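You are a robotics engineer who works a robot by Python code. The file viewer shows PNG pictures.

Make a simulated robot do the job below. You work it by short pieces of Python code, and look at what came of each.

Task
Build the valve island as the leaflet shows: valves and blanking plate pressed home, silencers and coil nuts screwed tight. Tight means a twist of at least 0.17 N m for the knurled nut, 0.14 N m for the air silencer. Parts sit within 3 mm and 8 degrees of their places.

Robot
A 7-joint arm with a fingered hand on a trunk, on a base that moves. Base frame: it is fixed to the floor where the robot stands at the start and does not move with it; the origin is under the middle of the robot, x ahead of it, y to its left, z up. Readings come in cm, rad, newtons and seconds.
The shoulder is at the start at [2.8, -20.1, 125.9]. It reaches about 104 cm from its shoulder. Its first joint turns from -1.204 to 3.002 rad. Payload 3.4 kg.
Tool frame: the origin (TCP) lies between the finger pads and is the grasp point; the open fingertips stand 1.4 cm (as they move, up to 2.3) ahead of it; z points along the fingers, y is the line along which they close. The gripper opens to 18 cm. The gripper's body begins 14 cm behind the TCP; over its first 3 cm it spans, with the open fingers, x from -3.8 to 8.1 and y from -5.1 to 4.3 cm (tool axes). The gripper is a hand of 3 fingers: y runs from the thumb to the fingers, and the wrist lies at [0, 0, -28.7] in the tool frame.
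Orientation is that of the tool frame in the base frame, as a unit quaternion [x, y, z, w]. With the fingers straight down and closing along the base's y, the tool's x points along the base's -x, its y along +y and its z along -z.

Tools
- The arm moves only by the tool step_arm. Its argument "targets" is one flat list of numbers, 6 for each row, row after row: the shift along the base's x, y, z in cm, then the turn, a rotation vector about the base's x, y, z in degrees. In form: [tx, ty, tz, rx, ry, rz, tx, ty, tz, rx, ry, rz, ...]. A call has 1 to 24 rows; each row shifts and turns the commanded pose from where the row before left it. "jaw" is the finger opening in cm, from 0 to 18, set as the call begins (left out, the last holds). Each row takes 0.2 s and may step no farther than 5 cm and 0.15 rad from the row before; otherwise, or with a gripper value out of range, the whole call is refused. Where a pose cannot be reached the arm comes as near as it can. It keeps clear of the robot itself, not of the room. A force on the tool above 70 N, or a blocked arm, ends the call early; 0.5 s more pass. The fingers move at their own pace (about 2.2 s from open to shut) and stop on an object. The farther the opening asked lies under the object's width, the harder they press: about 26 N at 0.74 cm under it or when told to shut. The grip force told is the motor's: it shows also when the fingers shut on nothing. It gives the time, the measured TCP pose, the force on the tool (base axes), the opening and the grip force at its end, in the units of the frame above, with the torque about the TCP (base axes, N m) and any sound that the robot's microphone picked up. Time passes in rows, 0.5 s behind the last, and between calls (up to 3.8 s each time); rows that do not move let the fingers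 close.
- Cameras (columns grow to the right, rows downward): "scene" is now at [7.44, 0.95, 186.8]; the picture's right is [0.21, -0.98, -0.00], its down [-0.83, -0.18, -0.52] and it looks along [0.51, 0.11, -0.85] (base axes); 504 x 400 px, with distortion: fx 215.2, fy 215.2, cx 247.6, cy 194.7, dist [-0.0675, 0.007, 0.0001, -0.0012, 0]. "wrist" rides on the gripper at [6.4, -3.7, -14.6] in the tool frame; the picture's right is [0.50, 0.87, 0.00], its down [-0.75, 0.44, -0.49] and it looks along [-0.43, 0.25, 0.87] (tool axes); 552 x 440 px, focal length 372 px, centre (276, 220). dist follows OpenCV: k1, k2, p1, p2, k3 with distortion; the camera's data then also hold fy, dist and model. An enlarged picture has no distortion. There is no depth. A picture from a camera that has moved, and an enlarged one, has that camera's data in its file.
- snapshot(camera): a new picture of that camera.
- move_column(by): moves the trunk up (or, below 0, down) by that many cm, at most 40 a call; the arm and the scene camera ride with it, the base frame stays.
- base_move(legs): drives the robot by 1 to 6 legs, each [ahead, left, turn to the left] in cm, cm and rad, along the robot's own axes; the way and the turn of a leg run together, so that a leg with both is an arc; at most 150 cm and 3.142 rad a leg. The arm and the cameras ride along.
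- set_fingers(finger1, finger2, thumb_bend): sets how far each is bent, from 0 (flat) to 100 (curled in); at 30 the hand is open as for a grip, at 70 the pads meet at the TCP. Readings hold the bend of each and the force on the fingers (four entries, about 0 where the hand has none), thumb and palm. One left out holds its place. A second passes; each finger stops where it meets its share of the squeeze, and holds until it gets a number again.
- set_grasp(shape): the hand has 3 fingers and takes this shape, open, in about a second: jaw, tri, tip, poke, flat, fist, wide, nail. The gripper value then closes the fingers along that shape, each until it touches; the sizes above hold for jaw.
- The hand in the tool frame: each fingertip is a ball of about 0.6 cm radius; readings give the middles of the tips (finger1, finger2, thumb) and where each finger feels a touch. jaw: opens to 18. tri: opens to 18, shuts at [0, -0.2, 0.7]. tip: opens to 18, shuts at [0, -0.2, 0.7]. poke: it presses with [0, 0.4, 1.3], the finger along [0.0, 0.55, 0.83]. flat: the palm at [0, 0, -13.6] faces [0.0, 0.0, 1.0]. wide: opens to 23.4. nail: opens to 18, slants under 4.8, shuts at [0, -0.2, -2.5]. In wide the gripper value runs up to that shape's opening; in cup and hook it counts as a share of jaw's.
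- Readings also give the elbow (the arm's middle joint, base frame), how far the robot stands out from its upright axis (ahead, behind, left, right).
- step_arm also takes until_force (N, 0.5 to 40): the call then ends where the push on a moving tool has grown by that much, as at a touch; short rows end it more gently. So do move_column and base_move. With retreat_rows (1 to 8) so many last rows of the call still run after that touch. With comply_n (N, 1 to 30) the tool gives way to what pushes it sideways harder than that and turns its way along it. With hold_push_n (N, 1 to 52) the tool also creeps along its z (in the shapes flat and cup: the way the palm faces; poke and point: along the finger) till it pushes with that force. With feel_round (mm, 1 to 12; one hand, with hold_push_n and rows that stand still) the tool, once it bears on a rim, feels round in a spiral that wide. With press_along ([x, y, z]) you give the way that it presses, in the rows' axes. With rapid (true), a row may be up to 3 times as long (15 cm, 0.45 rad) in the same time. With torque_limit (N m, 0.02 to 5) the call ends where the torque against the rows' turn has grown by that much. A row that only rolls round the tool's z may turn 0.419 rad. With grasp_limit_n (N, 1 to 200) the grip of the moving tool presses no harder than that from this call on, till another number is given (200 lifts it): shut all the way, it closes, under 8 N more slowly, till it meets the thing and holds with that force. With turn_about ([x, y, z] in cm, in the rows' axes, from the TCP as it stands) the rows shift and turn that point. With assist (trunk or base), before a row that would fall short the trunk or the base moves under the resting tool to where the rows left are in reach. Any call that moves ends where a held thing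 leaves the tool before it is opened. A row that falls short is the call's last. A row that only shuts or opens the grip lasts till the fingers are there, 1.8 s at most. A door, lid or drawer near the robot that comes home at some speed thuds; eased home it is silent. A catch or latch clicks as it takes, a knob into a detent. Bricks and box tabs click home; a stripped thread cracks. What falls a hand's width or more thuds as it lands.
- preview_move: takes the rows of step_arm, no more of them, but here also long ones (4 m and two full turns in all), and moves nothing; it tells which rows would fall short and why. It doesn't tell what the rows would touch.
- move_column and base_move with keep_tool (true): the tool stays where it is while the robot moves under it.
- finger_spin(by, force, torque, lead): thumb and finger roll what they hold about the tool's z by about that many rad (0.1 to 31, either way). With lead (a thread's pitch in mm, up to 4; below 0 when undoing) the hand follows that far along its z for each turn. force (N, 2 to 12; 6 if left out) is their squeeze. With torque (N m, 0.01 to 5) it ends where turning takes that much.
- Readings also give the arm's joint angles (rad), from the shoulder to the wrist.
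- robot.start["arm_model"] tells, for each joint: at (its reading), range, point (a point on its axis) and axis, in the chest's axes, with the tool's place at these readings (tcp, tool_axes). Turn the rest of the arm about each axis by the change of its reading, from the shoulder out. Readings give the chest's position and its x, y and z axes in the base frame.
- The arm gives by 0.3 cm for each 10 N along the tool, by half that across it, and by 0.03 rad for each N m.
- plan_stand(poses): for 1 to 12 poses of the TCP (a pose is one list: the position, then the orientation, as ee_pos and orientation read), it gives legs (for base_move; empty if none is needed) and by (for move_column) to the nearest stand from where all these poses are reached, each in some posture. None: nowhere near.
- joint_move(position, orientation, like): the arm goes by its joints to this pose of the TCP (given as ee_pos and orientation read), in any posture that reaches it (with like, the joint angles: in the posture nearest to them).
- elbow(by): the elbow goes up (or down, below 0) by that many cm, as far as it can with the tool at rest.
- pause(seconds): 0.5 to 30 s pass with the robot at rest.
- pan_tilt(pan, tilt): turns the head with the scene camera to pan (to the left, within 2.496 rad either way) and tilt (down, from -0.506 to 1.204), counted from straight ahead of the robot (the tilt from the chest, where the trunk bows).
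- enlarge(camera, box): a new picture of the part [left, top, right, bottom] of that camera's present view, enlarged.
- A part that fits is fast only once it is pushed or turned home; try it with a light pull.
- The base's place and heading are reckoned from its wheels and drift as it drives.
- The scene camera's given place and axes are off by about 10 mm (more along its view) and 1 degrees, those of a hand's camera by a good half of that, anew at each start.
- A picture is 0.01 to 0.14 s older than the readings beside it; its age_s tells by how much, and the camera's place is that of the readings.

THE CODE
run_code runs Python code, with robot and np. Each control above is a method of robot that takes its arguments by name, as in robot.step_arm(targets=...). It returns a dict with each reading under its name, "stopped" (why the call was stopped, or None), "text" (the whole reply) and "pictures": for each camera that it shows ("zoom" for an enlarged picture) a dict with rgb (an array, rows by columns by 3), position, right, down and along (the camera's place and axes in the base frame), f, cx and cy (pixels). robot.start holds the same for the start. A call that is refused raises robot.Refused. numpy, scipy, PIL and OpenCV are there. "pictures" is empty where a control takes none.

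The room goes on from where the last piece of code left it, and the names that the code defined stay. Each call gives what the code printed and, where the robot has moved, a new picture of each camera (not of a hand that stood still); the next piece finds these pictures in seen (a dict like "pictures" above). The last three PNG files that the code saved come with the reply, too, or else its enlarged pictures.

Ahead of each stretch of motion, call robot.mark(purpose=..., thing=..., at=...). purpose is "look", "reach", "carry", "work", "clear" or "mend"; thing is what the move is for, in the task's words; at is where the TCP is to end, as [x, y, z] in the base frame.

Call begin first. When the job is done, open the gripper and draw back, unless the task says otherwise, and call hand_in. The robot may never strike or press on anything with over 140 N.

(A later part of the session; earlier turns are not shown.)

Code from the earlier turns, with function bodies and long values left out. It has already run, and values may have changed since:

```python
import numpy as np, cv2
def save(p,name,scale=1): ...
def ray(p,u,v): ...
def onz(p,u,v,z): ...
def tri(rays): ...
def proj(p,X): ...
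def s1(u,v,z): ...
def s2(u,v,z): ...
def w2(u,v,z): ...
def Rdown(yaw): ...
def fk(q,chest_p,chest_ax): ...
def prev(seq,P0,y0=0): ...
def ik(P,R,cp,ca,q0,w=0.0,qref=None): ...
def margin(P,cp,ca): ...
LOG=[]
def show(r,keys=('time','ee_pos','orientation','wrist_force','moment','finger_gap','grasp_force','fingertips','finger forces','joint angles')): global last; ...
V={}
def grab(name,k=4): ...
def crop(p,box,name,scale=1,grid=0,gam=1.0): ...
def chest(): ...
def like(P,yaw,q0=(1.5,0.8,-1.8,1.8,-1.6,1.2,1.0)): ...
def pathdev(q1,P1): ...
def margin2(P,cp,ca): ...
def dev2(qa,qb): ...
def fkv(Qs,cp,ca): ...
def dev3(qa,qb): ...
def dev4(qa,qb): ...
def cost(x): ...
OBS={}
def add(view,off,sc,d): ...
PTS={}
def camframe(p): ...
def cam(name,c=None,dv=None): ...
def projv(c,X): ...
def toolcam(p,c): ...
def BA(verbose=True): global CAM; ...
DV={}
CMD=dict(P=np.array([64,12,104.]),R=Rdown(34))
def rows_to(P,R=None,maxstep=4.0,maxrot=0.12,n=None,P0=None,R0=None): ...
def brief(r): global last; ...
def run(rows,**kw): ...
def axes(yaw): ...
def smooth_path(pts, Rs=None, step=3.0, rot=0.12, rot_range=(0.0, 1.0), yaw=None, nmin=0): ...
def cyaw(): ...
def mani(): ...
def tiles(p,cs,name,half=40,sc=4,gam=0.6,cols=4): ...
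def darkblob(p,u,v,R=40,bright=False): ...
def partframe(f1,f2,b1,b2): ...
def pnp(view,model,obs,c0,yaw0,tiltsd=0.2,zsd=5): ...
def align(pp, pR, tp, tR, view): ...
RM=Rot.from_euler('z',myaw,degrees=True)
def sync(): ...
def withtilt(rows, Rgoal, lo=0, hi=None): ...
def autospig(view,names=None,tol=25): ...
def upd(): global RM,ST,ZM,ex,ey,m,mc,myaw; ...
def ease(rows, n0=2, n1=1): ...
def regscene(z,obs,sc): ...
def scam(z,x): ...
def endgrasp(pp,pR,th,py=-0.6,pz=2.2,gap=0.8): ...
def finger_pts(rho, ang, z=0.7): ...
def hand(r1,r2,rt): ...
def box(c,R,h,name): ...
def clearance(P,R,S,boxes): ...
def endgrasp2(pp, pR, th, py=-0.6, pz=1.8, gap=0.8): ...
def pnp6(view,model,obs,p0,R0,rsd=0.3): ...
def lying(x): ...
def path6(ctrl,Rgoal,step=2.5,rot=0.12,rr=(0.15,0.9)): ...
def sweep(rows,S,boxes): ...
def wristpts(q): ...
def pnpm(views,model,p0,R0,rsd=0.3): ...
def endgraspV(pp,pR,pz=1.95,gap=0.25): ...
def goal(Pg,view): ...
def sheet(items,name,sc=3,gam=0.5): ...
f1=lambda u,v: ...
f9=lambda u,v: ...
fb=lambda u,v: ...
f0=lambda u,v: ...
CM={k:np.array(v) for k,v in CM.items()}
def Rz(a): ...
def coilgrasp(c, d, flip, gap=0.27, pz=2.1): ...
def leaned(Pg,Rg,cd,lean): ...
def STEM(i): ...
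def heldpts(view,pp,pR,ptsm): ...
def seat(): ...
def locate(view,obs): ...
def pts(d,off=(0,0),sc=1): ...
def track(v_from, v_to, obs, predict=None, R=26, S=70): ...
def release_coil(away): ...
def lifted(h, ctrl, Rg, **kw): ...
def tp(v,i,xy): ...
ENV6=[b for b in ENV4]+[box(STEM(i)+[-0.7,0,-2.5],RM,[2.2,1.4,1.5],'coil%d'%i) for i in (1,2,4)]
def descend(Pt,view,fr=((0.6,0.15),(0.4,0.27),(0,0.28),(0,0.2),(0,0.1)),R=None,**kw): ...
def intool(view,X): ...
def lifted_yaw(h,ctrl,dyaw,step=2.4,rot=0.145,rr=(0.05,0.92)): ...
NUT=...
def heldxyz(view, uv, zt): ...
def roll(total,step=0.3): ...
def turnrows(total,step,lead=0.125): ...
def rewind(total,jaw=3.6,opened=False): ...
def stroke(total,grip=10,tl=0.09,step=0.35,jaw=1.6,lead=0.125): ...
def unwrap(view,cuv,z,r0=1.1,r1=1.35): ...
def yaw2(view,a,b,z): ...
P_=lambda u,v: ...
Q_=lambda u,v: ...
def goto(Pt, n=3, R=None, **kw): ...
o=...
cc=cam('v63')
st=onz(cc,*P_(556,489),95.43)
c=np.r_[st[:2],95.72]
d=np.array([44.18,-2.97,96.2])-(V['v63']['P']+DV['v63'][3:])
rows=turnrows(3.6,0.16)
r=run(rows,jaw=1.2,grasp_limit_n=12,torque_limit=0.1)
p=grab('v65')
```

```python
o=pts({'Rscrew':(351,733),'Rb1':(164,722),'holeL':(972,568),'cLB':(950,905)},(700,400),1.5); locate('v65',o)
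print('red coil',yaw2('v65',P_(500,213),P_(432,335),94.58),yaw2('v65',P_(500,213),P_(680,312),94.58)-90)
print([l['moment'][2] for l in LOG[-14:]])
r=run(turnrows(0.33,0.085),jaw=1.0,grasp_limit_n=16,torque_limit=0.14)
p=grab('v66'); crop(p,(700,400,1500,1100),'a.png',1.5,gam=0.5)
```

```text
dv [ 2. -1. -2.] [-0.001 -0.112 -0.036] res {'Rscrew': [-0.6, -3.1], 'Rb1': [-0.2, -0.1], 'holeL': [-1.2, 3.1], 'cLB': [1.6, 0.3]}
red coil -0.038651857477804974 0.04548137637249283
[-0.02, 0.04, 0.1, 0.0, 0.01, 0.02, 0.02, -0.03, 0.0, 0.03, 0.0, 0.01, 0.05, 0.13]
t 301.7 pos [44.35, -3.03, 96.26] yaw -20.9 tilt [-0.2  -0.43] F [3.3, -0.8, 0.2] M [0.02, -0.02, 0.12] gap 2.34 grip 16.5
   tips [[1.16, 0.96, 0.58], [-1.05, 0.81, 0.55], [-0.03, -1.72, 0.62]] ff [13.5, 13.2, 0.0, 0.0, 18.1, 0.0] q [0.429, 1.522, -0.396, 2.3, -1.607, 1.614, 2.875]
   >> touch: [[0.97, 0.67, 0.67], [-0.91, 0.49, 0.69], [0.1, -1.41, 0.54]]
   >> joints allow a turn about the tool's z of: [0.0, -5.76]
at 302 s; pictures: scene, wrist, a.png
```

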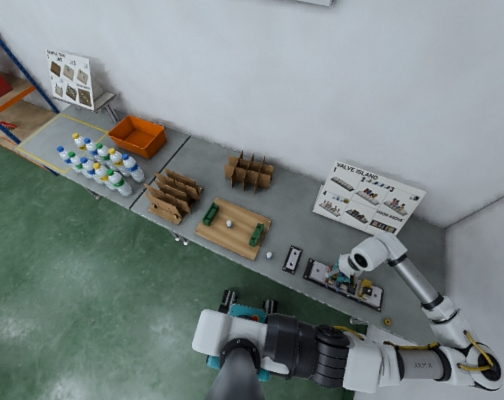

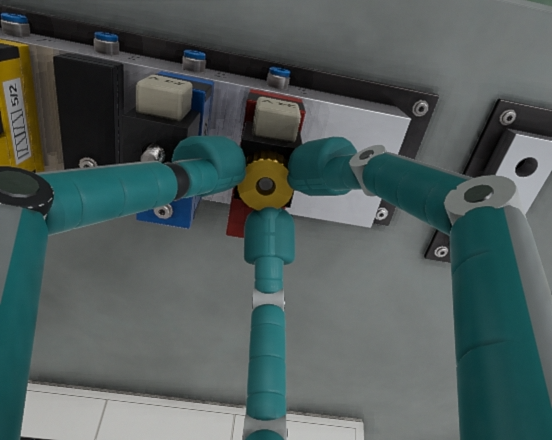

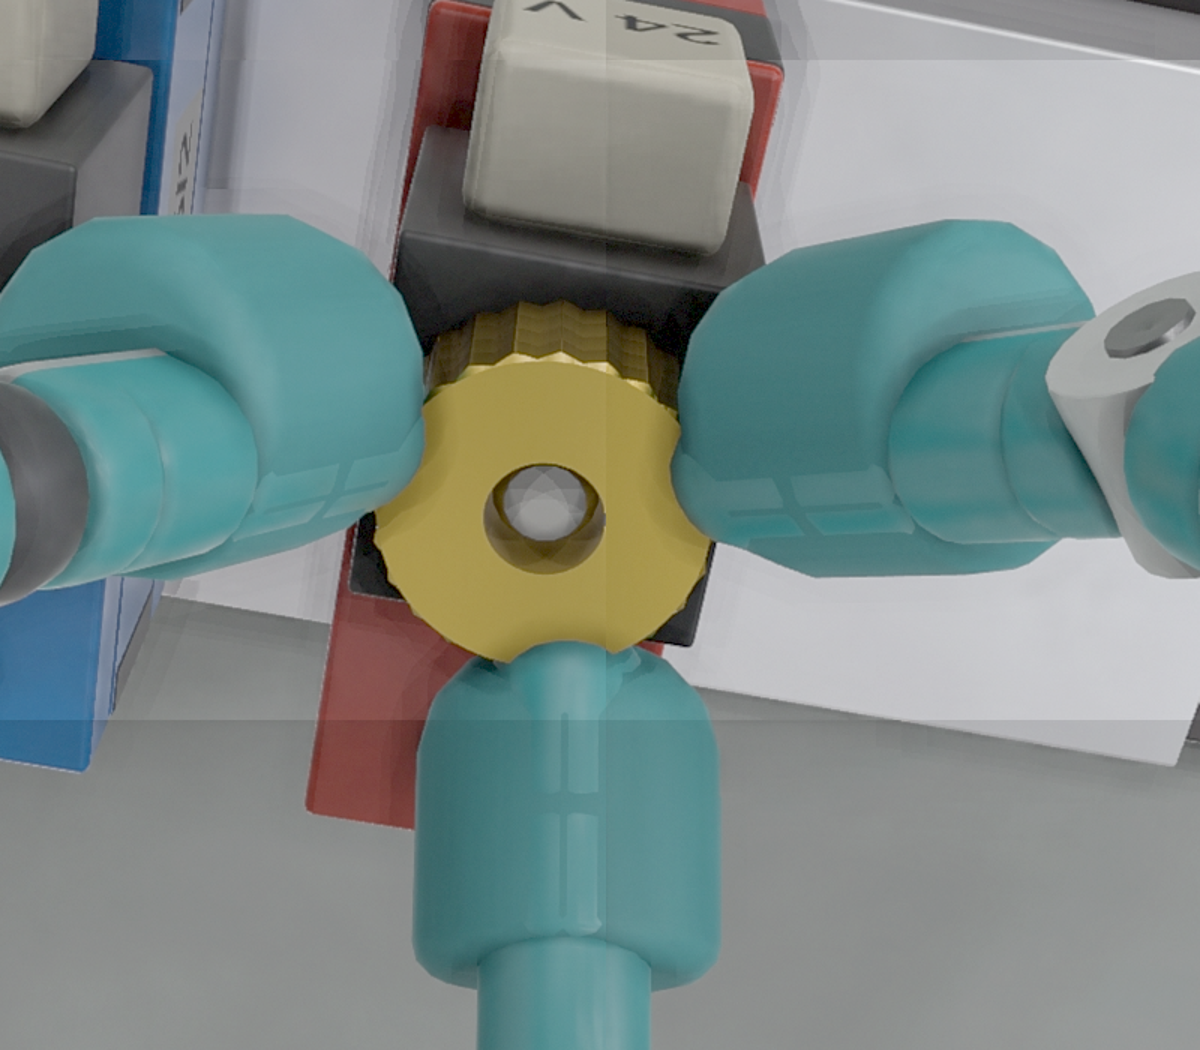

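```python
rows=np.vstack([np.zeros((1,6)),turnrows(-3.2,0.4)])
rows[1:,0]+=-0.10/8; rows[1:,1]+=0.02/8
r=run(rows,jaw=3.3)
p=grab('v67'); crop(p,(700,400,1500,1100),'a.png',1.5,gam=0.5); crop(p,(400,0,1900,1760),'b.png',0.75,gam=0.6)
```

```text
t 305.8 pos [44.32, -2.91, 96.23] yaw 162.3 tilt [-0.29  0.39] F [-0.4, 0.1, 0.5] M [-0.01, 0.01, 0.0] gap 3.33 grip 0.0
   tips [[1.95, 1.22, 0.77], [-1.91, 1.13, 0.68], [0.04, -2.33, 0.71]] ff [0.0, 0.1, 0.0, 0.0, 0.0, 0.1] q [0.407, 1.55, -0.391, 2.299, -1.59, 1.574, -0.335]
   >> joints allow a turn about the tool's z of: [3.316, -2.618]
at 306 s; pictures: scene, wrist, a.png, b.png
```

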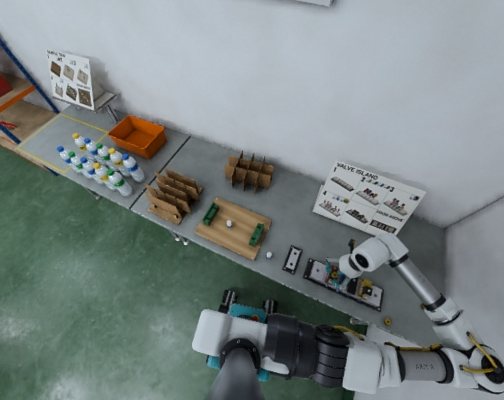

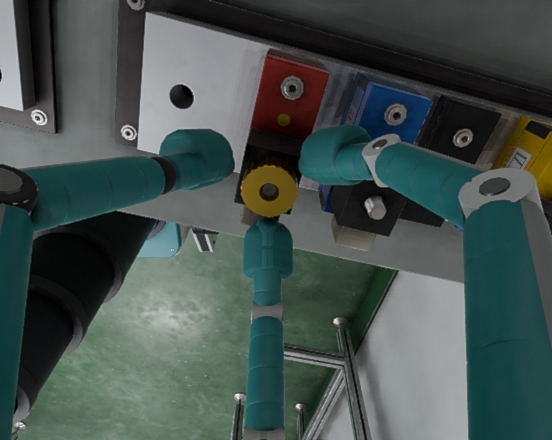

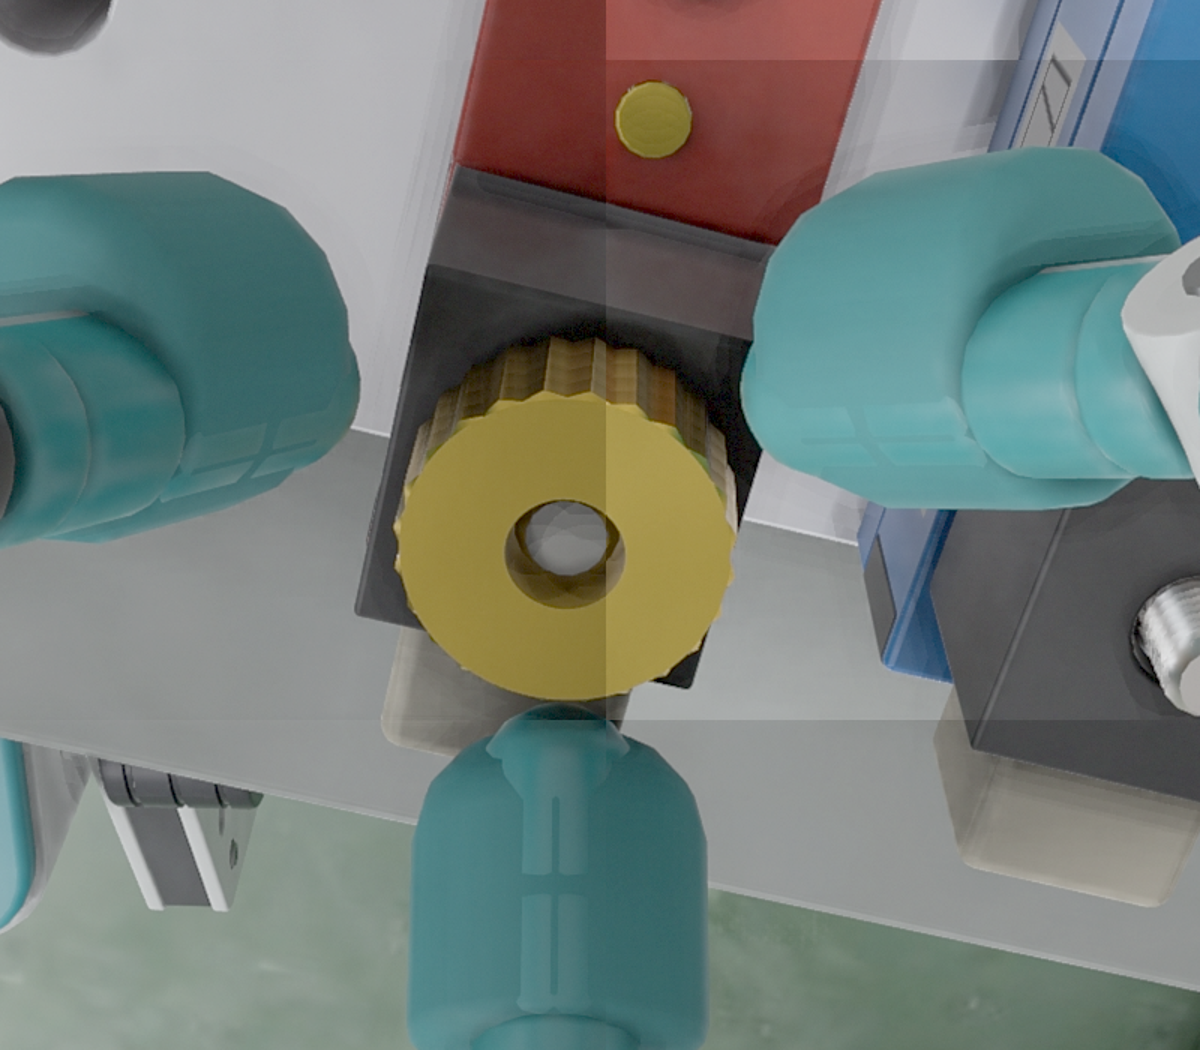

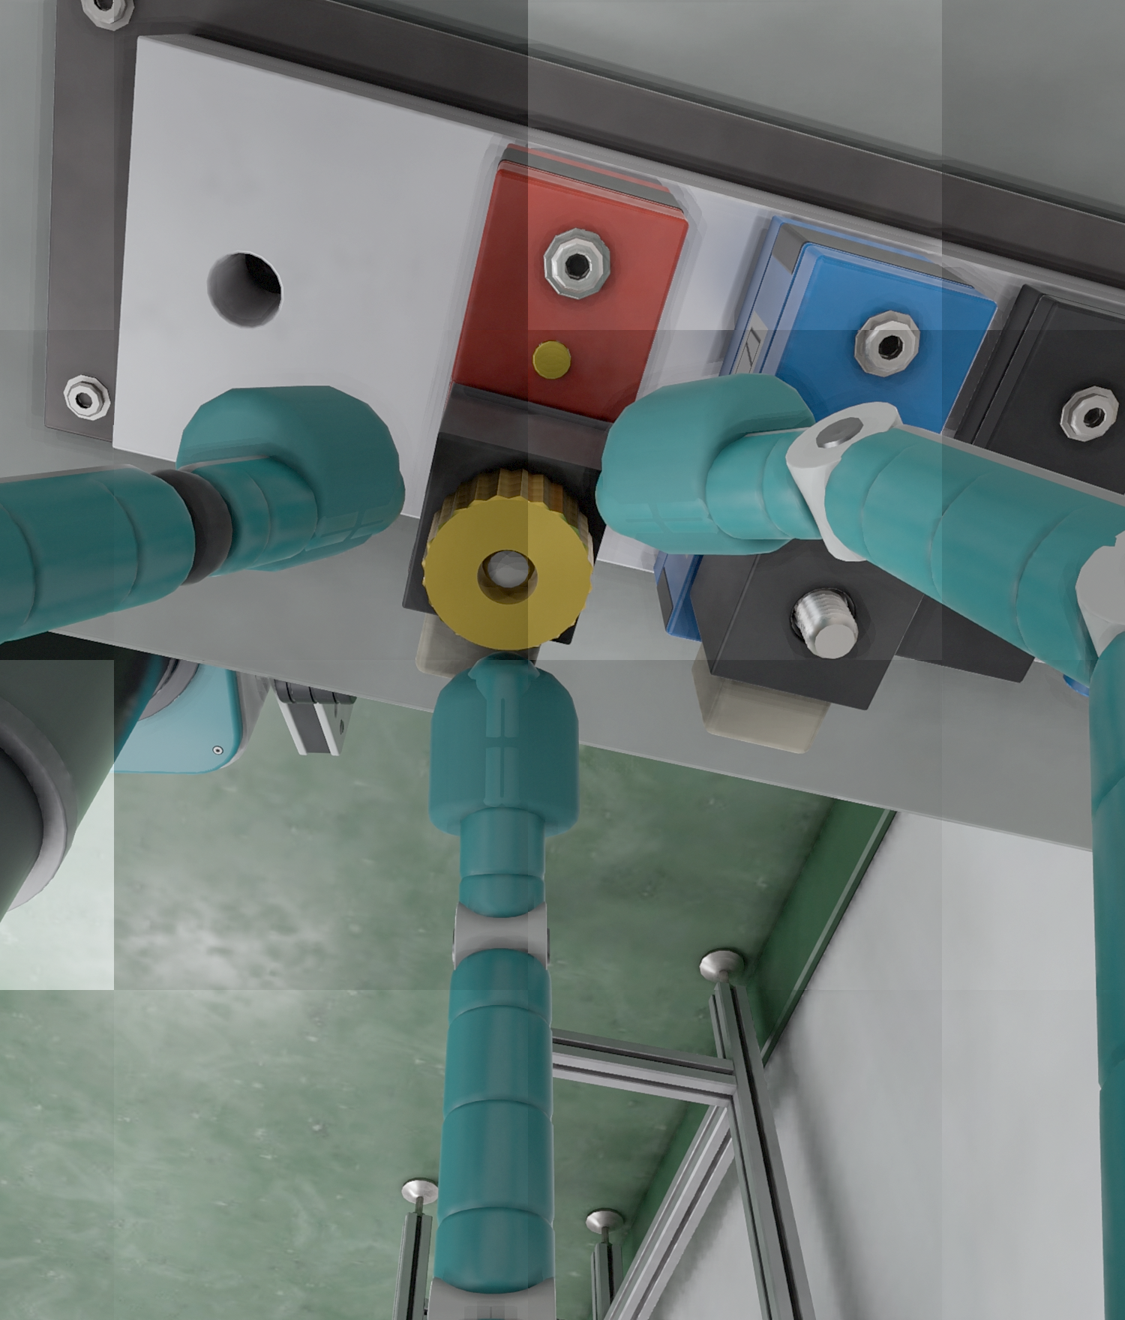

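```python
def phase(view,cuv,z=95.68):
    # azimuth (mod 15 deg) of the knurl teeth, from the bright chamfer facets on the side facing the camera's far rim
    cc=cam(view); c=onz(cc,*cuv,z); g=cv2.cvtColor(V[view]['rgb'],cv2.COLOR_RGB2GRAY).astype(np.float32)
    a0=np.arctan2(*(cc['position']-c)[[1,0]]); th=a0+np.radians(np.arange(-30,30,0.25)); rr=np.linspace(1.215,1.275,8)
    X=c+np.stack([np.outer(rr,np.cos(th)),np.outer(rr,np.sin(th)),np.zeros((8,len(th)))],-1)
    uv=projv(cc,X.reshape(-1,3)).reshape(8,-1,2).astype(np.float32)
    s=cv2.remap(g,uv[...,0],uv[...,1],cv2.INTER_LINEAR).mean(0); s=s-np.polyval(np.polyfit(th-a0,s,2),th-a0)
    F=(s*np.exp(24j*th)).sum(); return round(float(np.degrees(np.angle(F))/24%15),1),round(float(abs(F)/len(s)),1)
for v,uv in (('v57',(559,556.5)),('v59',(571,555.5)),('v63',(554,506)),('v64',(547,538.5)),('v65',(561,533)),('v66',(544.5,518.5)),('v67',(565,554))):
    print(v,phase(v,P_(*uv)))
o=pts({'holeL':(245,290),'cLF':(112,447),'cLB':(139,36),'scLF':(84,400),'Rscrew':(577,266),'Rbtn':(552,360),'Bscrew':(891,346),'Bstem':(835,641),'Kk_screw':(1094,416)},(400,0),0.75)
locate('v67',o); OBS['v67']=o; cc=cam('v67')
st=onz(cc,*P_(567,538),95.43); print('stem',st,[ (z,np.round(onz(cc,*P_(565,554),z)-st,3)) for z in (95.6,95.7)])
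Pm=V['v67']['P']+DV['v67'][3:]; print('true TCP',Pm)
```

```text
v57 (6.0, 15.7)
v59 (12.5, 13.2)
v63 (12.4, 12.8)
v64 (12.6, 9.0)
v65 (3.5, 15.5)
v66 (3.3, 18.0)
v67 (3.8, 9.2)
dv [ 0.1  0.7 -0.5] [ 0.026 -0.042  0.01 ] res {'holeL': [-0.3, -0.7], 'cLF': [0.8, 1.1], 'cLB': [-4.1, 0.4], 'scLF': [1.7, 0.3], 'Rscrew': [3.1, -1.6], 'Rbtn': [2.7, -1.0], 'Bscrew': [-2.5, -0.4], 'Bstem': [-1.4, -0.5], 'Kk_screw': [0.5, 3.1]}
stem [44.151 -2.965 95.43 ] [(95.6, array([-0.05,  0.  ,  0.17])), (95.7, array([-0.002,  0.007,  0.27 ]))]
true TCP [44.346 -2.952 96.24 ]
at 306 s; pictures: none, as the robot has not moved
```

```python
r=run([[-0.14,-0.14,-0.1,0,0,0]])
r=run([[0]*6]*2,jaw=1.0,grasp_limit_n=16)
p=grab('v68'); crop(p,(700,400,1500,1100),'a.png',1.5,gam=0.5)
ok=min(r['finger forces'][i] for i in (0,1,4))>8 and max(t[2] for t in r['touch'] if t is not None)<0.95
print(ok)
if ok:
    r=run(turnrows(0.92,0.06,lead=0.06),torque_limit=0.2)
    p=grab('v69'); crop(p,(700,400,1500,1100),'b.png',1.5,gam=0.5)
```

```text
t 306.4 pos [44.09, -3.08, 96.19] yaw 162.3 tilt [-0.19  0.26] F [0.1, -0.1, 0.1] M [0.04, 0.01, -0.03] gap 3.33 grip 0.1
   tips [[1.95, 1.22, 0.77], [-1.91, 1.13, 0.68], [0.04, -2.33, 0.71]] ff [0.1, 0.0, 0.0, 0.1, 0.0, 0.0] q [0.4, 1.571, -0.396, 2.3, -1.585, 1.552, -0.339]
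   >> joints allow a turn about the tool's z of: [3.316, -2.618]
t 307.8 pos [44.09, -3.1, 96.18] yaw 162.4 tilt [-0.29  0.39] F [-1.2, -0.5, 0.3] M [-0.01, 0.04, 0.04] gap 2.25 grip 10.8
   tips [[1.37, 0.9, 0.74], [-1.32, 0.85, 0.76], [-0.03, -1.66, 0.72]] ff [9.5, 9.1, 0.0, 0.0, 10.4, 0.0] q [0.398, 1.571, -0.396, 2.3, -1.585, 1.55, -0.34]
   >> mean force: [-0.32, -0.06, 0.22]
   >> touch: [[1.07, 0.56, 0.64], [-0.97, 0.52, 0.69], [0.13, -1.27, 0.57]]
   >> joints allow a turn about the tool's z of: [3.316, -2.618]
True
t 311.8 pos [44.11, -3.07, 96.2] yaw 127.9 tilt [0.05 0.62] F [-0.2, 0.7, -0.6] M [-0.05, 0.0, 0.24] gap 2.19 grip 15.4
   tips [[1.43, 0.83, 0.69], [-1.36, 0.72, 0.69], [-0.02, -1.58, 0.53]] ff [15.4, 16.7, 0.0, 0.1, 15.9, 0.1] q [0.393, 1.583, -0.394, 2.306, -1.583, 1.534, 0.258]
   >> touch: [[1.03, 0.62, 0.74], [-1.1, 0.48, 0.69], [0.0, -1.33, 0.61]]
   >> joints allow a turn about the tool's z of: [2.618, -3.142]
   >> stopped in row 12: the torque grew by the amount asked; the commanded pose is now the measured one
   stopped: stopped in row 12: the torque grew by the amount asked; the commanded pose is now the measured one
at 312 s; pictures: scene, wrist, a.png, b.png
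```

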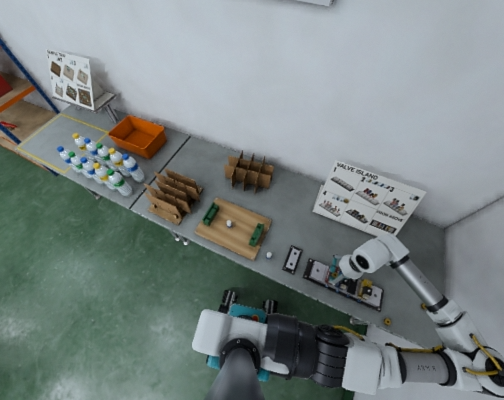

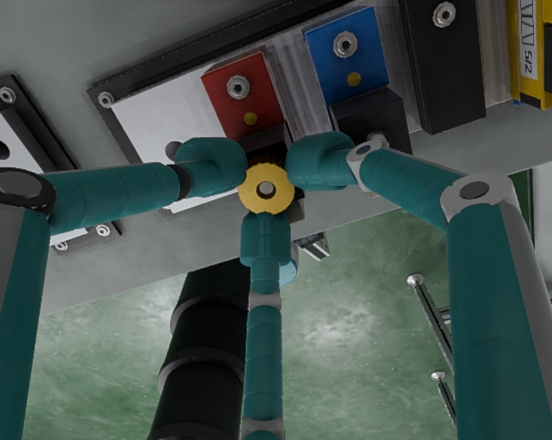

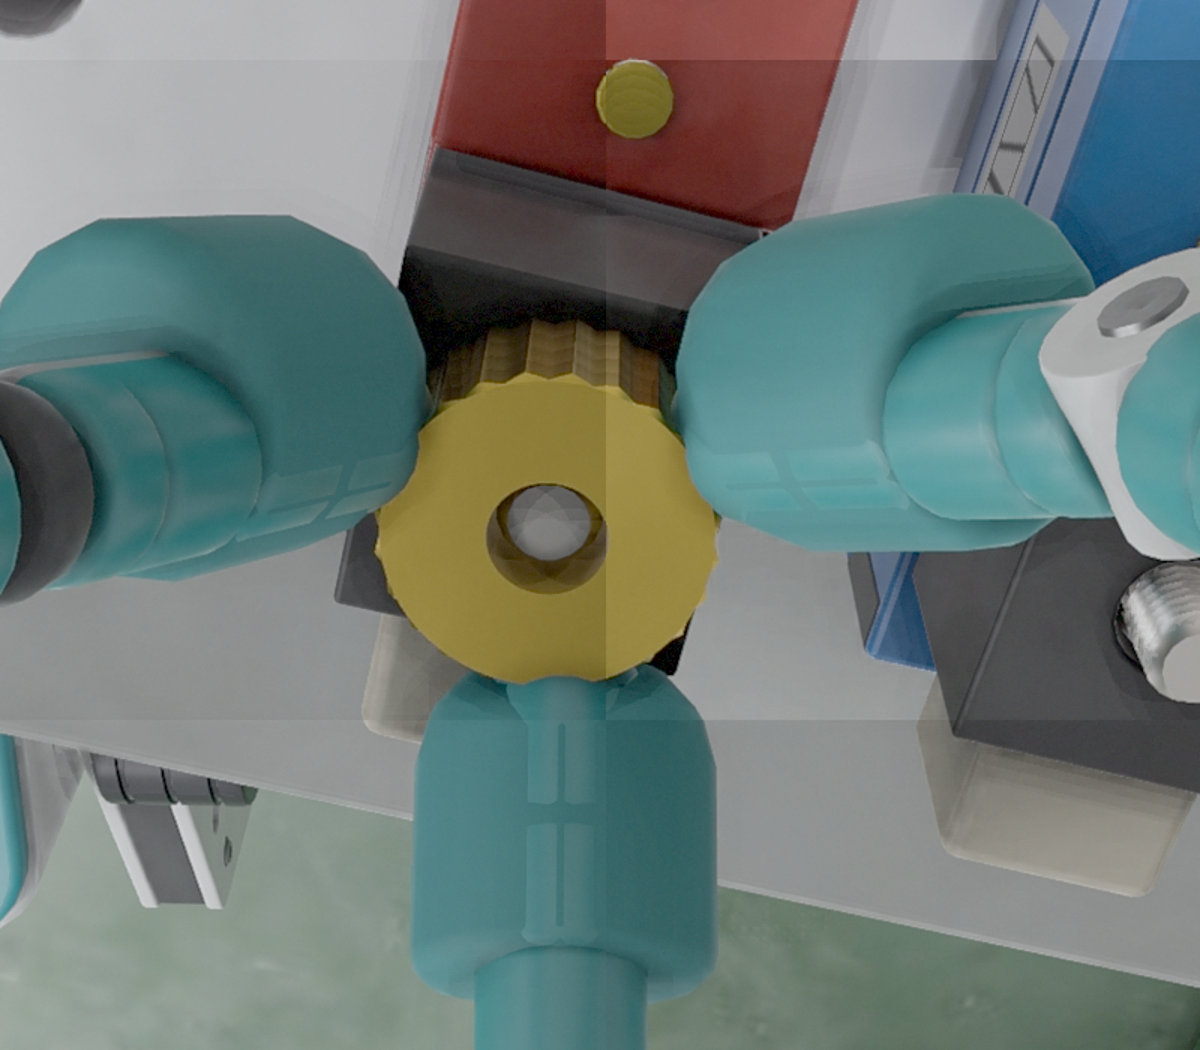

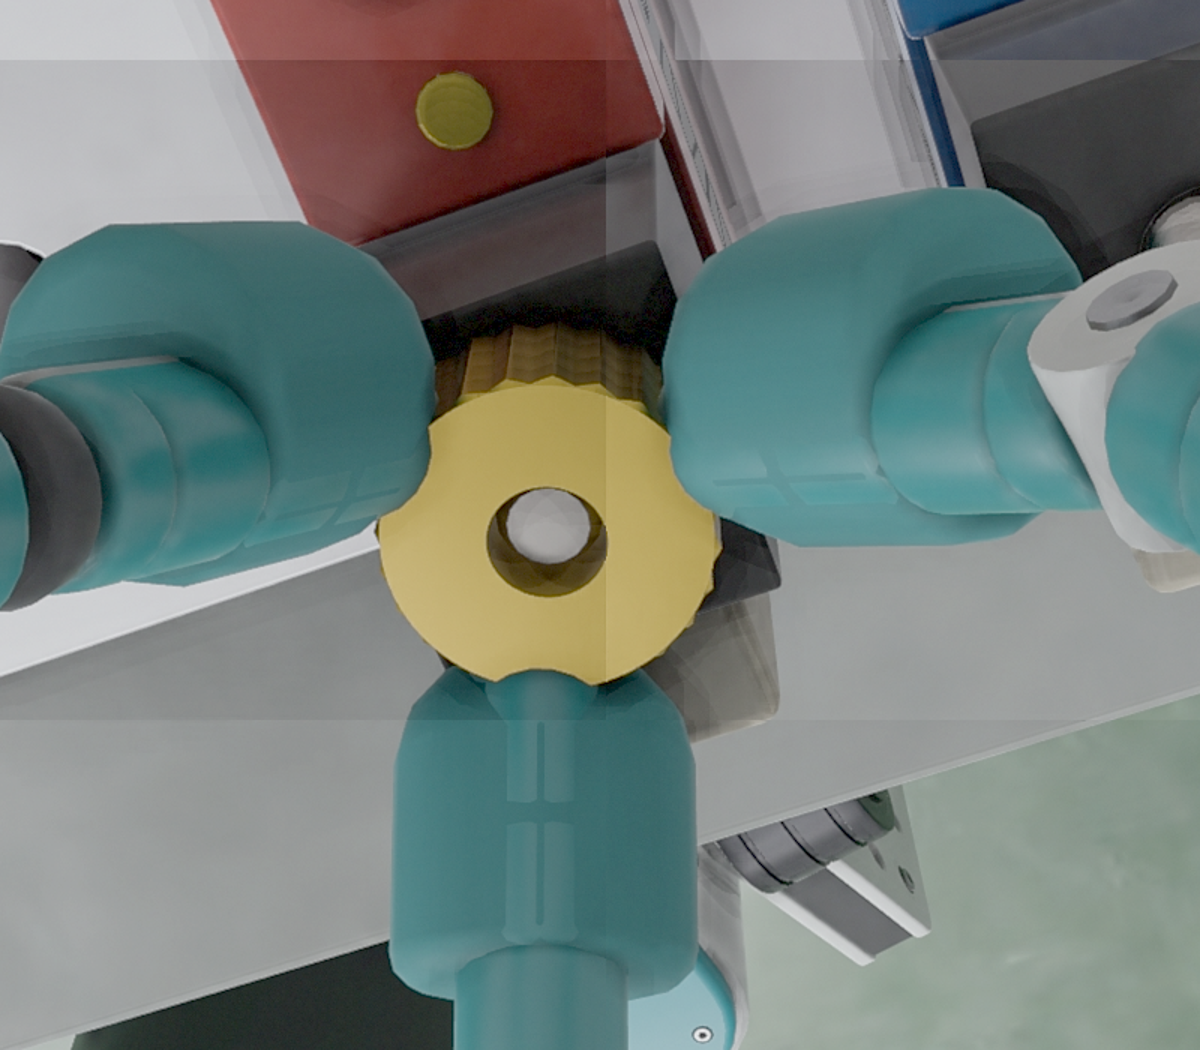

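```python
print(phase('v68',P_(547,538.5)),phase('v69',P_(547.5,542)))
print('coil',yaw2('v69',P_(781,587),P_(657,241),94.58),yaw2('v69',P_(657,241),P_(430,320),94.58)-90)
r=robot.pause(seconds=0.5); brief(r)
print(r['elbow'],r['stands out'])
```

```text
(3.8, 8.3) (6.0, 7.0)
coil -0.5764748360701353 -0.4858122672163887
t 312.3 pos [44.1, -3.08, 96.19] yaw 128.2 tilt [0.04 0.62] F [1.0, -0.1, 0.4] M [-0.01, 0.01, 0.23] gap 2.2 grip 16.1
   tips [[1.37, 0.76, 0.73], [-1.25, 0.56, 0.73], [-0.02, -1.58, 0.53]] ff [15.3, 16.7, 0.0, 0.1, 16.2, 0.0] q [0.391, 1.583, -0.394, 2.304, -1.583, 1.534, 0.255]
   >> mean force: [0.23, -0.58, -0.03]
   >> touch: [[0.96, 0.68, 0.71], [-1.1, 0.57, 0.67], [0.08, -1.3, 0.63]]
[24.95, -33.19, 126.16] [39.5, 27.2, 26.7, 66.6]
at 312 s; pictures: scene, wrist
```

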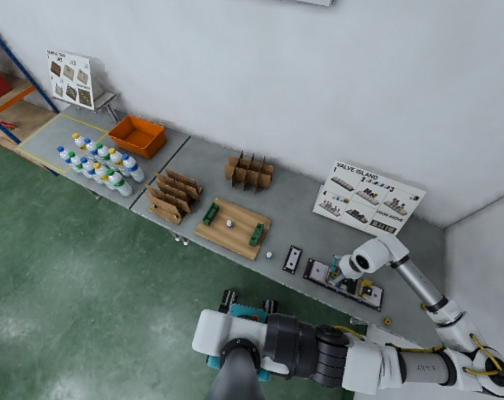

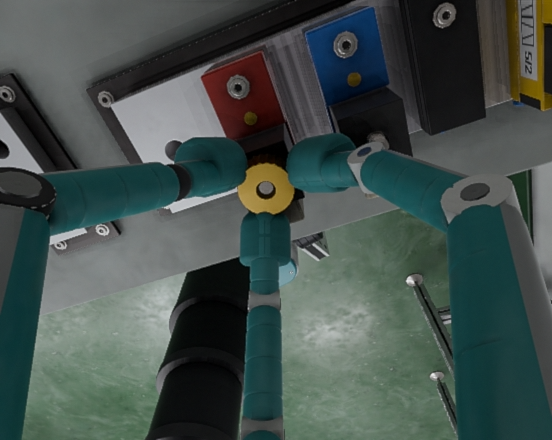

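```python
sync(); CMD['R']=Rdown(128.2)
robot.mark(purpose='clear',thing='knurled nut on the red valve',at=[44.1,-3.1,98.5])
PTS['nutB']=np.array([36.85,-31.65,86.22]); Pn=PTS['nutB']+[0,0,0.42]; Ph=Pn+[0,0,3.2]
P0=CMD['P'].copy()
rows=lifted_yaw(1.8,[P0+[0,0,4.5],[42,-12,102],[38,-29,100],Ph+[0,0,4],Ph],210-128.2,step=2.8,rot=0.145,rr=(0.05,0.92))
rows=np.vstack([np.zeros((1,6)),rows])
ENV7=ENV6+[box(STEM(1)+[0,0,-0.3],RM,[1.25,1.25,0.6],'nut1')]
print(len(rows),sweep(rows[1:],hand(2.6,2.6,2.6),ENV7))
print(robot.preview_move(targets=[float(x) for x in rows.ravel()])['text'])
```

```text
17 {'manifold': (4.63, 'f1', 14), 'blank': (7.52, 'th', 8), 'holder': (18.3, 'th', 2), 'yellow': (1.88, 'th', 9), 'bstem': (2.35, 'f1', 2), 'bblock': (5.39, 'f1', 2), 'rstem': (2.67, 'th', 2), 'rblock': (5.25, 'th', 2), 'coil1': (3.49, 'th', 2), 'coil2': (3.47, 'f1', 2), 'coil4': (2.62, 'th', 9), 'nut1': (2.25, 'th', 2)}
every row is in reach
fingertips at the last pose, as now bent (base frame): [[38.4, -31.7, 89.2], [36.0, -32.8, 89.2], [36.1, -30.2, 89.3]]
at 312 s; pictures: scene, wrist
```

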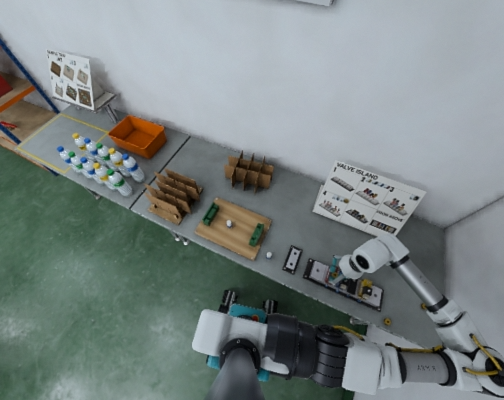

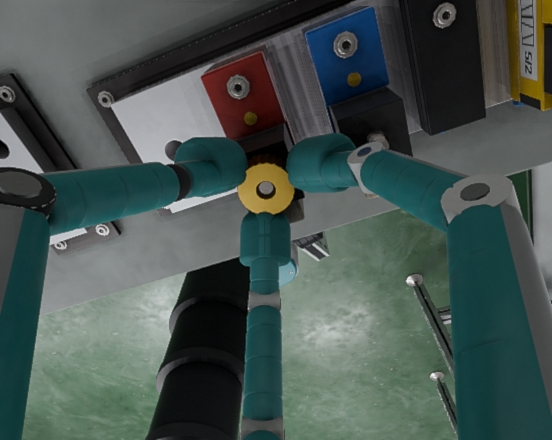

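```python
robot.mark(purpose='reach',thing='second knurled nut',at=[float(x) for x in Pn])
r=run(rows,jaw=4.0)
print(r['elbow'],r['stands out'])
p=grab('v70'); crop(p,(500,200,1600,1200),'a.png',1.1,gam=0.7)
print((projv(cam('v70'),PTS['nutB'])[0]-[500,200])*1.1)
```

```text
t 317.2 pos [37.01, -31.47, 89.91] yaw -150.8 tilt [-0.61  0.08] F [-0.3, -0.7, -0.4] M [0.01, 0.0, -0.01] gap 3.9 grip 0.0
   tips [[2.29, 1.4, 0.66], [-2.34, 1.27, 0.69], [-0.02, -2.6, 0.81]] ff [0.1, 0.1, 0.0, 0.1, 0.1, 0.1] q [0.913, 2.164, -1.484, 1.929, -1.367, 0.997, -2.166]
   >> joints allow a turn about the tool's z of: [6.283, -0.698]
[7.1, -31.73, 138.21] [29.2, 27.3, 26.7, 70.8]
[630.709 519.688]
at 317 s; pictures: scene, wrist, a.png
```

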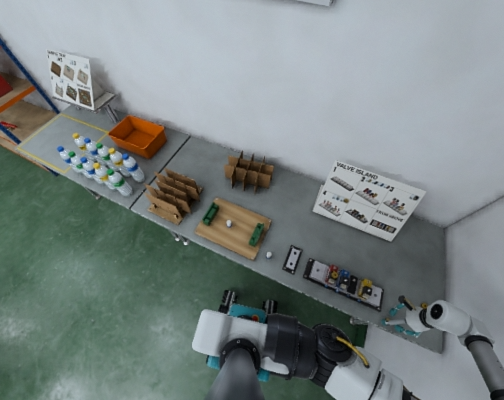

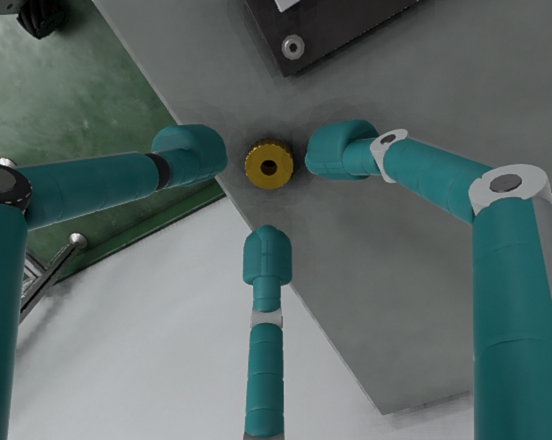

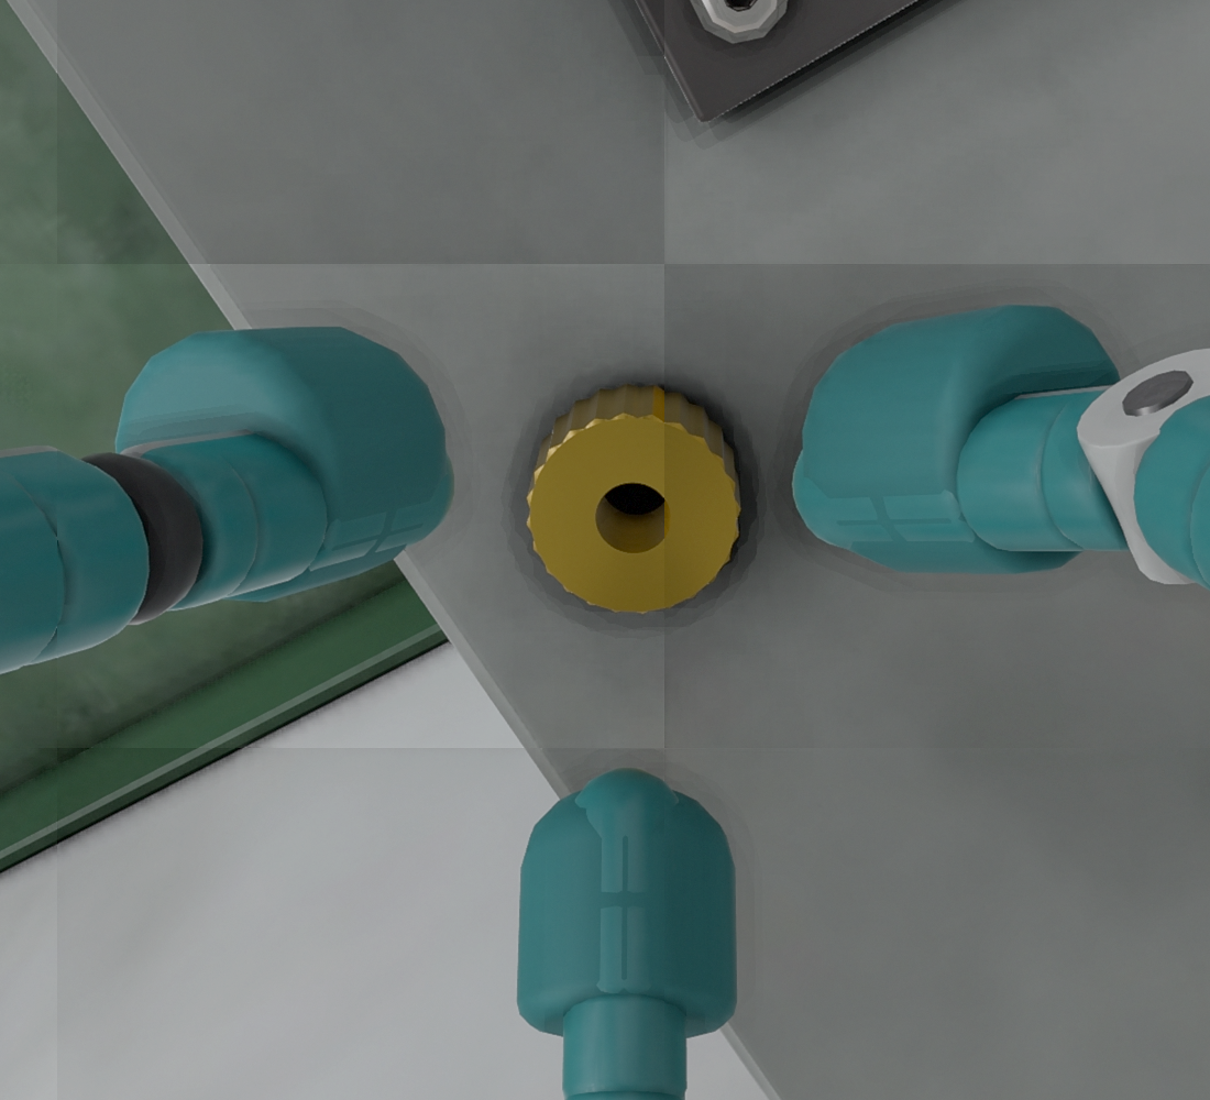

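```python
cc=cam('v70')
print('table corner',onz(cc,385*4+2,415*4+2,85.0),'wall line',onz(cc,470*4+2,392*4+2,85.0))
crop(V['v70'],(1300,1400,2000,1760),'b.png',1.5,gam=0.7)
c=onz(cc,500+632.5/1.1,200+518/1.1,86.22); print(c)
r=descend(np.array([c[0],c[1],86.52]),'v70',until_force=4)
if not r['stopped']:
    r=run([[0]*6]*2,jaw=1.6,grasp_limit_n=10)
p=grab('v71'); crop(p,(700,400,1500,1100),'a.png',1.5,gam=0.7)
```

```text
table corner [ 33.405 -56.191  85.   ] wall line [ 40.471 -56.728  85.   ]
[ 36.879 -31.643  86.22 ]
t 319.5 pos [36.87, -31.72, 86.48] yaw -150.8 tilt [-0.75  0.16] F [1.0, 0.5, -0.1] M [0.0, 0.02, -0.02] gap 3.9 grip 0.0
   tips [[2.29, 1.4, 0.66], [-2.34, 1.27, 0.69], [-0.02, -2.6, 0.81]] ff [0.0, 0.0, 0.1, 0.0, 0.0, 0.1] q [0.901, 2.117, -1.55, 1.902, -1.395, 0.922, -2.159]
   >> joints allow a turn about the tool's z of: [6.283, -0.698]
t 320.9 pos [36.87, -31.75, 86.47] yaw -150.8 tilt [-0.75  0.16] F [1.0, 0.5, -0.2] M [0.01, 0.02, 0.0] gap 2.42 grip 10.6
   tips [[1.37, 0.77, 0.62], [-1.36, 0.78, 0.56], [0.01, -1.6, 0.61]] ff [8.4, 8.4, 0.1, 0.1, 8.5, 0.1] q [0.901, 2.117, -1.55, 1.901, -1.395, 0.922, -2.161]
   >> mean force: [0.0, -0.14, -0.1]
   >> touch: [[1.0, 0.52, 0.67], [-1.02, 0.62, 0.59], [0.03, -1.24, 0.67]]
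   >> joints allow a turn about the tool's z of: [6.283, -0.698]
at 321 s; pictures: scene, wrist, b.png, a.png
```

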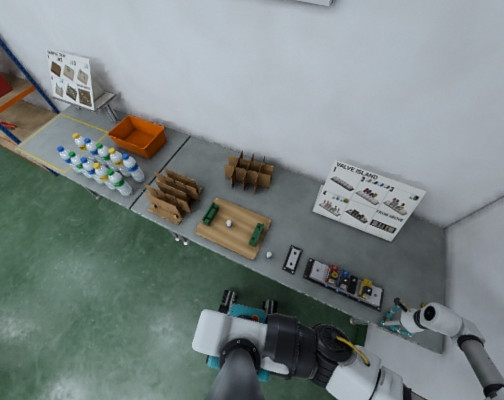

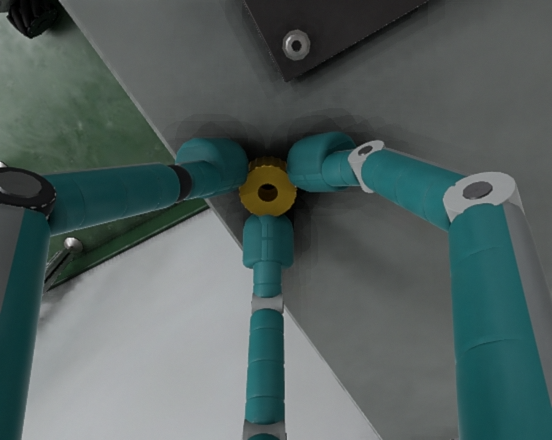

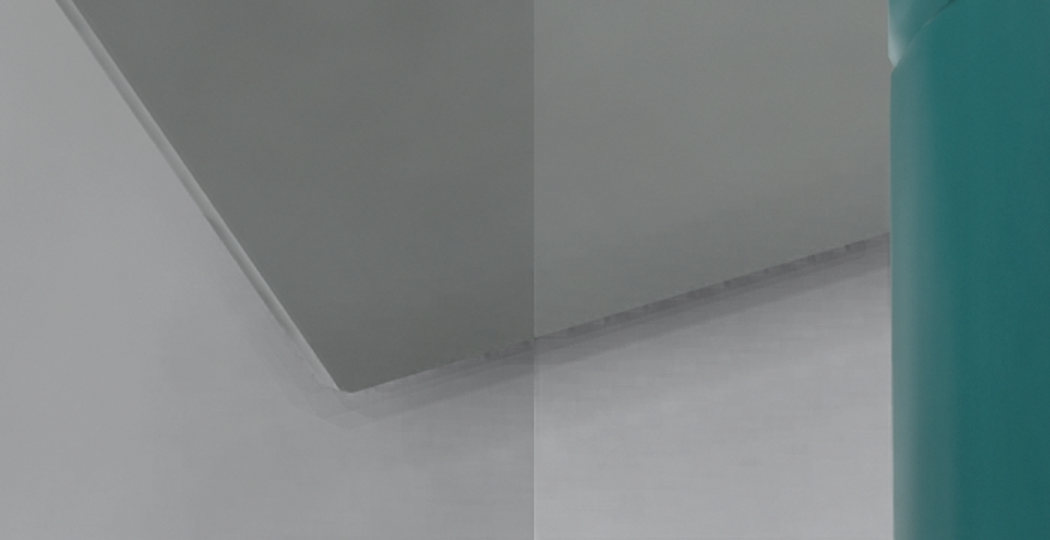

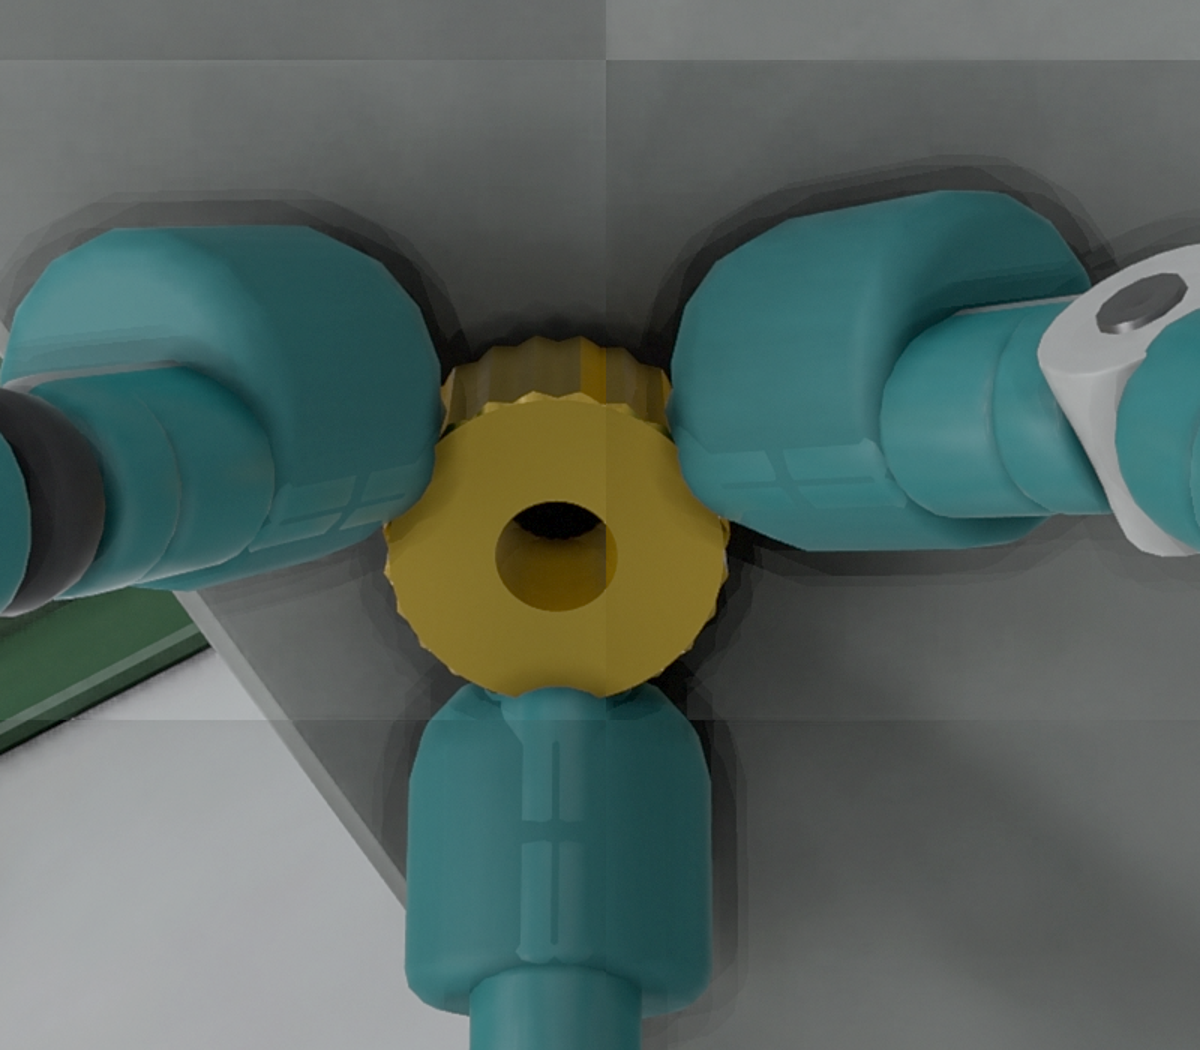

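```python
nuv=P_(556.5,556); c=onz(cam('v71'),*nuv,86.22); nt=intool('v71',c); print(nt)
sync()
dy=291-(cyaw()%360)
Rg=Rz(dy)*CMD['R']; Pg=STEM(2)+[0,0,0.5+1.2]-Rg.apply(nt); print(Pg,dy)
P0=CMD['P'].copy()
rows=lifted_yaw(1.2,[P0+[0,0,11],[38,-26,102],[43.5,-11,102],Pg+[0,0,2.5],Pg],dy,step=2.6)
sw=sweep(rows,hand(1.85,1.85,1.85)+NUT,ENV7); print(len(rows),sw)
t=robot.preview_move(targets=[float(x) for x in rows.ravel()])['text']; print(t)
if t.startswith('every row') and min(v[0] for v in sw.values())>0.15:
    robot.mark(purpose='carry',thing='second knurled nut',at=[float(x) for x in Pg])
    r=run(rows)
    p=grab('v72'); crop(p,(700,400,1500,1100),'a.png',1.5,gam=0.7); crop(p,(400,100,1800,1300),'b.png',1,gam=0.7)
    for k in ['Rscrew','Rbtn','Rb1','Rb2','Rf2','Bscrew','Bbtn','Bb1','Bb2','Bf2','Kk_screw','Ystem','Yscrew','Ybtn','holeL','cLF','cLB']:
        print(k,np.round(projv(cam('v72'),PTS[k])[0]-[400,100]))
```

```text
[-0.191 -0.036  0.252]
[44.013 -7.851 97.381] 81.81353378271939
16 {'manifold': (4.66, 'f1', 2), 'blank': (5.59, 'f2', 15), 'holder': (18.89, 'f1', 15), 'yellow': (2.6, 'f1', 8), 'bstem': (0.26, 'held', 15), 'bblock': (2.98, 'f2', 15), 'rstem': (0.99, 'f1', 15), 'rblock': (3.21, 'f1', 15), 'coil1': (1.3, 'f1', 15), 'coil2': (1.22, 'th', 15), 'coil4': (3.72, 'f1', 8), 'nut1': (0.27, 'f1', 15)}
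every row is in reach
fingertips at the last pose, as now bent (base frame): [[44.1, -6.3, 96.8], [45.1, -8.9, 96.8], [42.4, -8.5, 96.8]]
t 325.1 pos [43.76, -7.87, 97.58] yaw -69.0 tilt [-0.51 -0.34] F [0.9, 0.2, 0.5] M [0.01, -0.01, 0.01] gap 2.37 grip 9.9
   tips [[1.37, 0.77, 0.62], [-1.36, 0.78, 0.56], [0.01, -1.6, 0.61]] ff [8.8, 8.1, 0.1, 0.0, 8.4, 0.1] q [0.827, 1.749, -0.848, 2.269, -1.506, 1.473, -2.756]
   >> touch: [[1.01, 0.58, 0.65], [-1.01, 0.6, 0.56], [0.05, -1.17, 0.56]]
   >> joints allow a turn about the tool's z of: [5.76, -0.175]
Rscrew [1144.  541.]
Rbtn [1085.  449.]
Rb1 [1080.  644.]
Rb2 [1269.  525.]
Rf2 [971.  40.]
Bscrew [840. 736.]
Bbtn [779. 655.]
Bb1 [795. 823.]
Bb2 [960. 720.]
Bf2 [653. 292.]
Kk_screw [560. 797.]
Ystem [ 109. 1005.]
Yscrew [ 344. 1055.]
Ybtn [282. 990.]
holeL [1336.   59.]
cLF [1370. -324.]
cLB [1594.  180.]
at 325 s; pictures: scene, wrist, a.png, b.png
```

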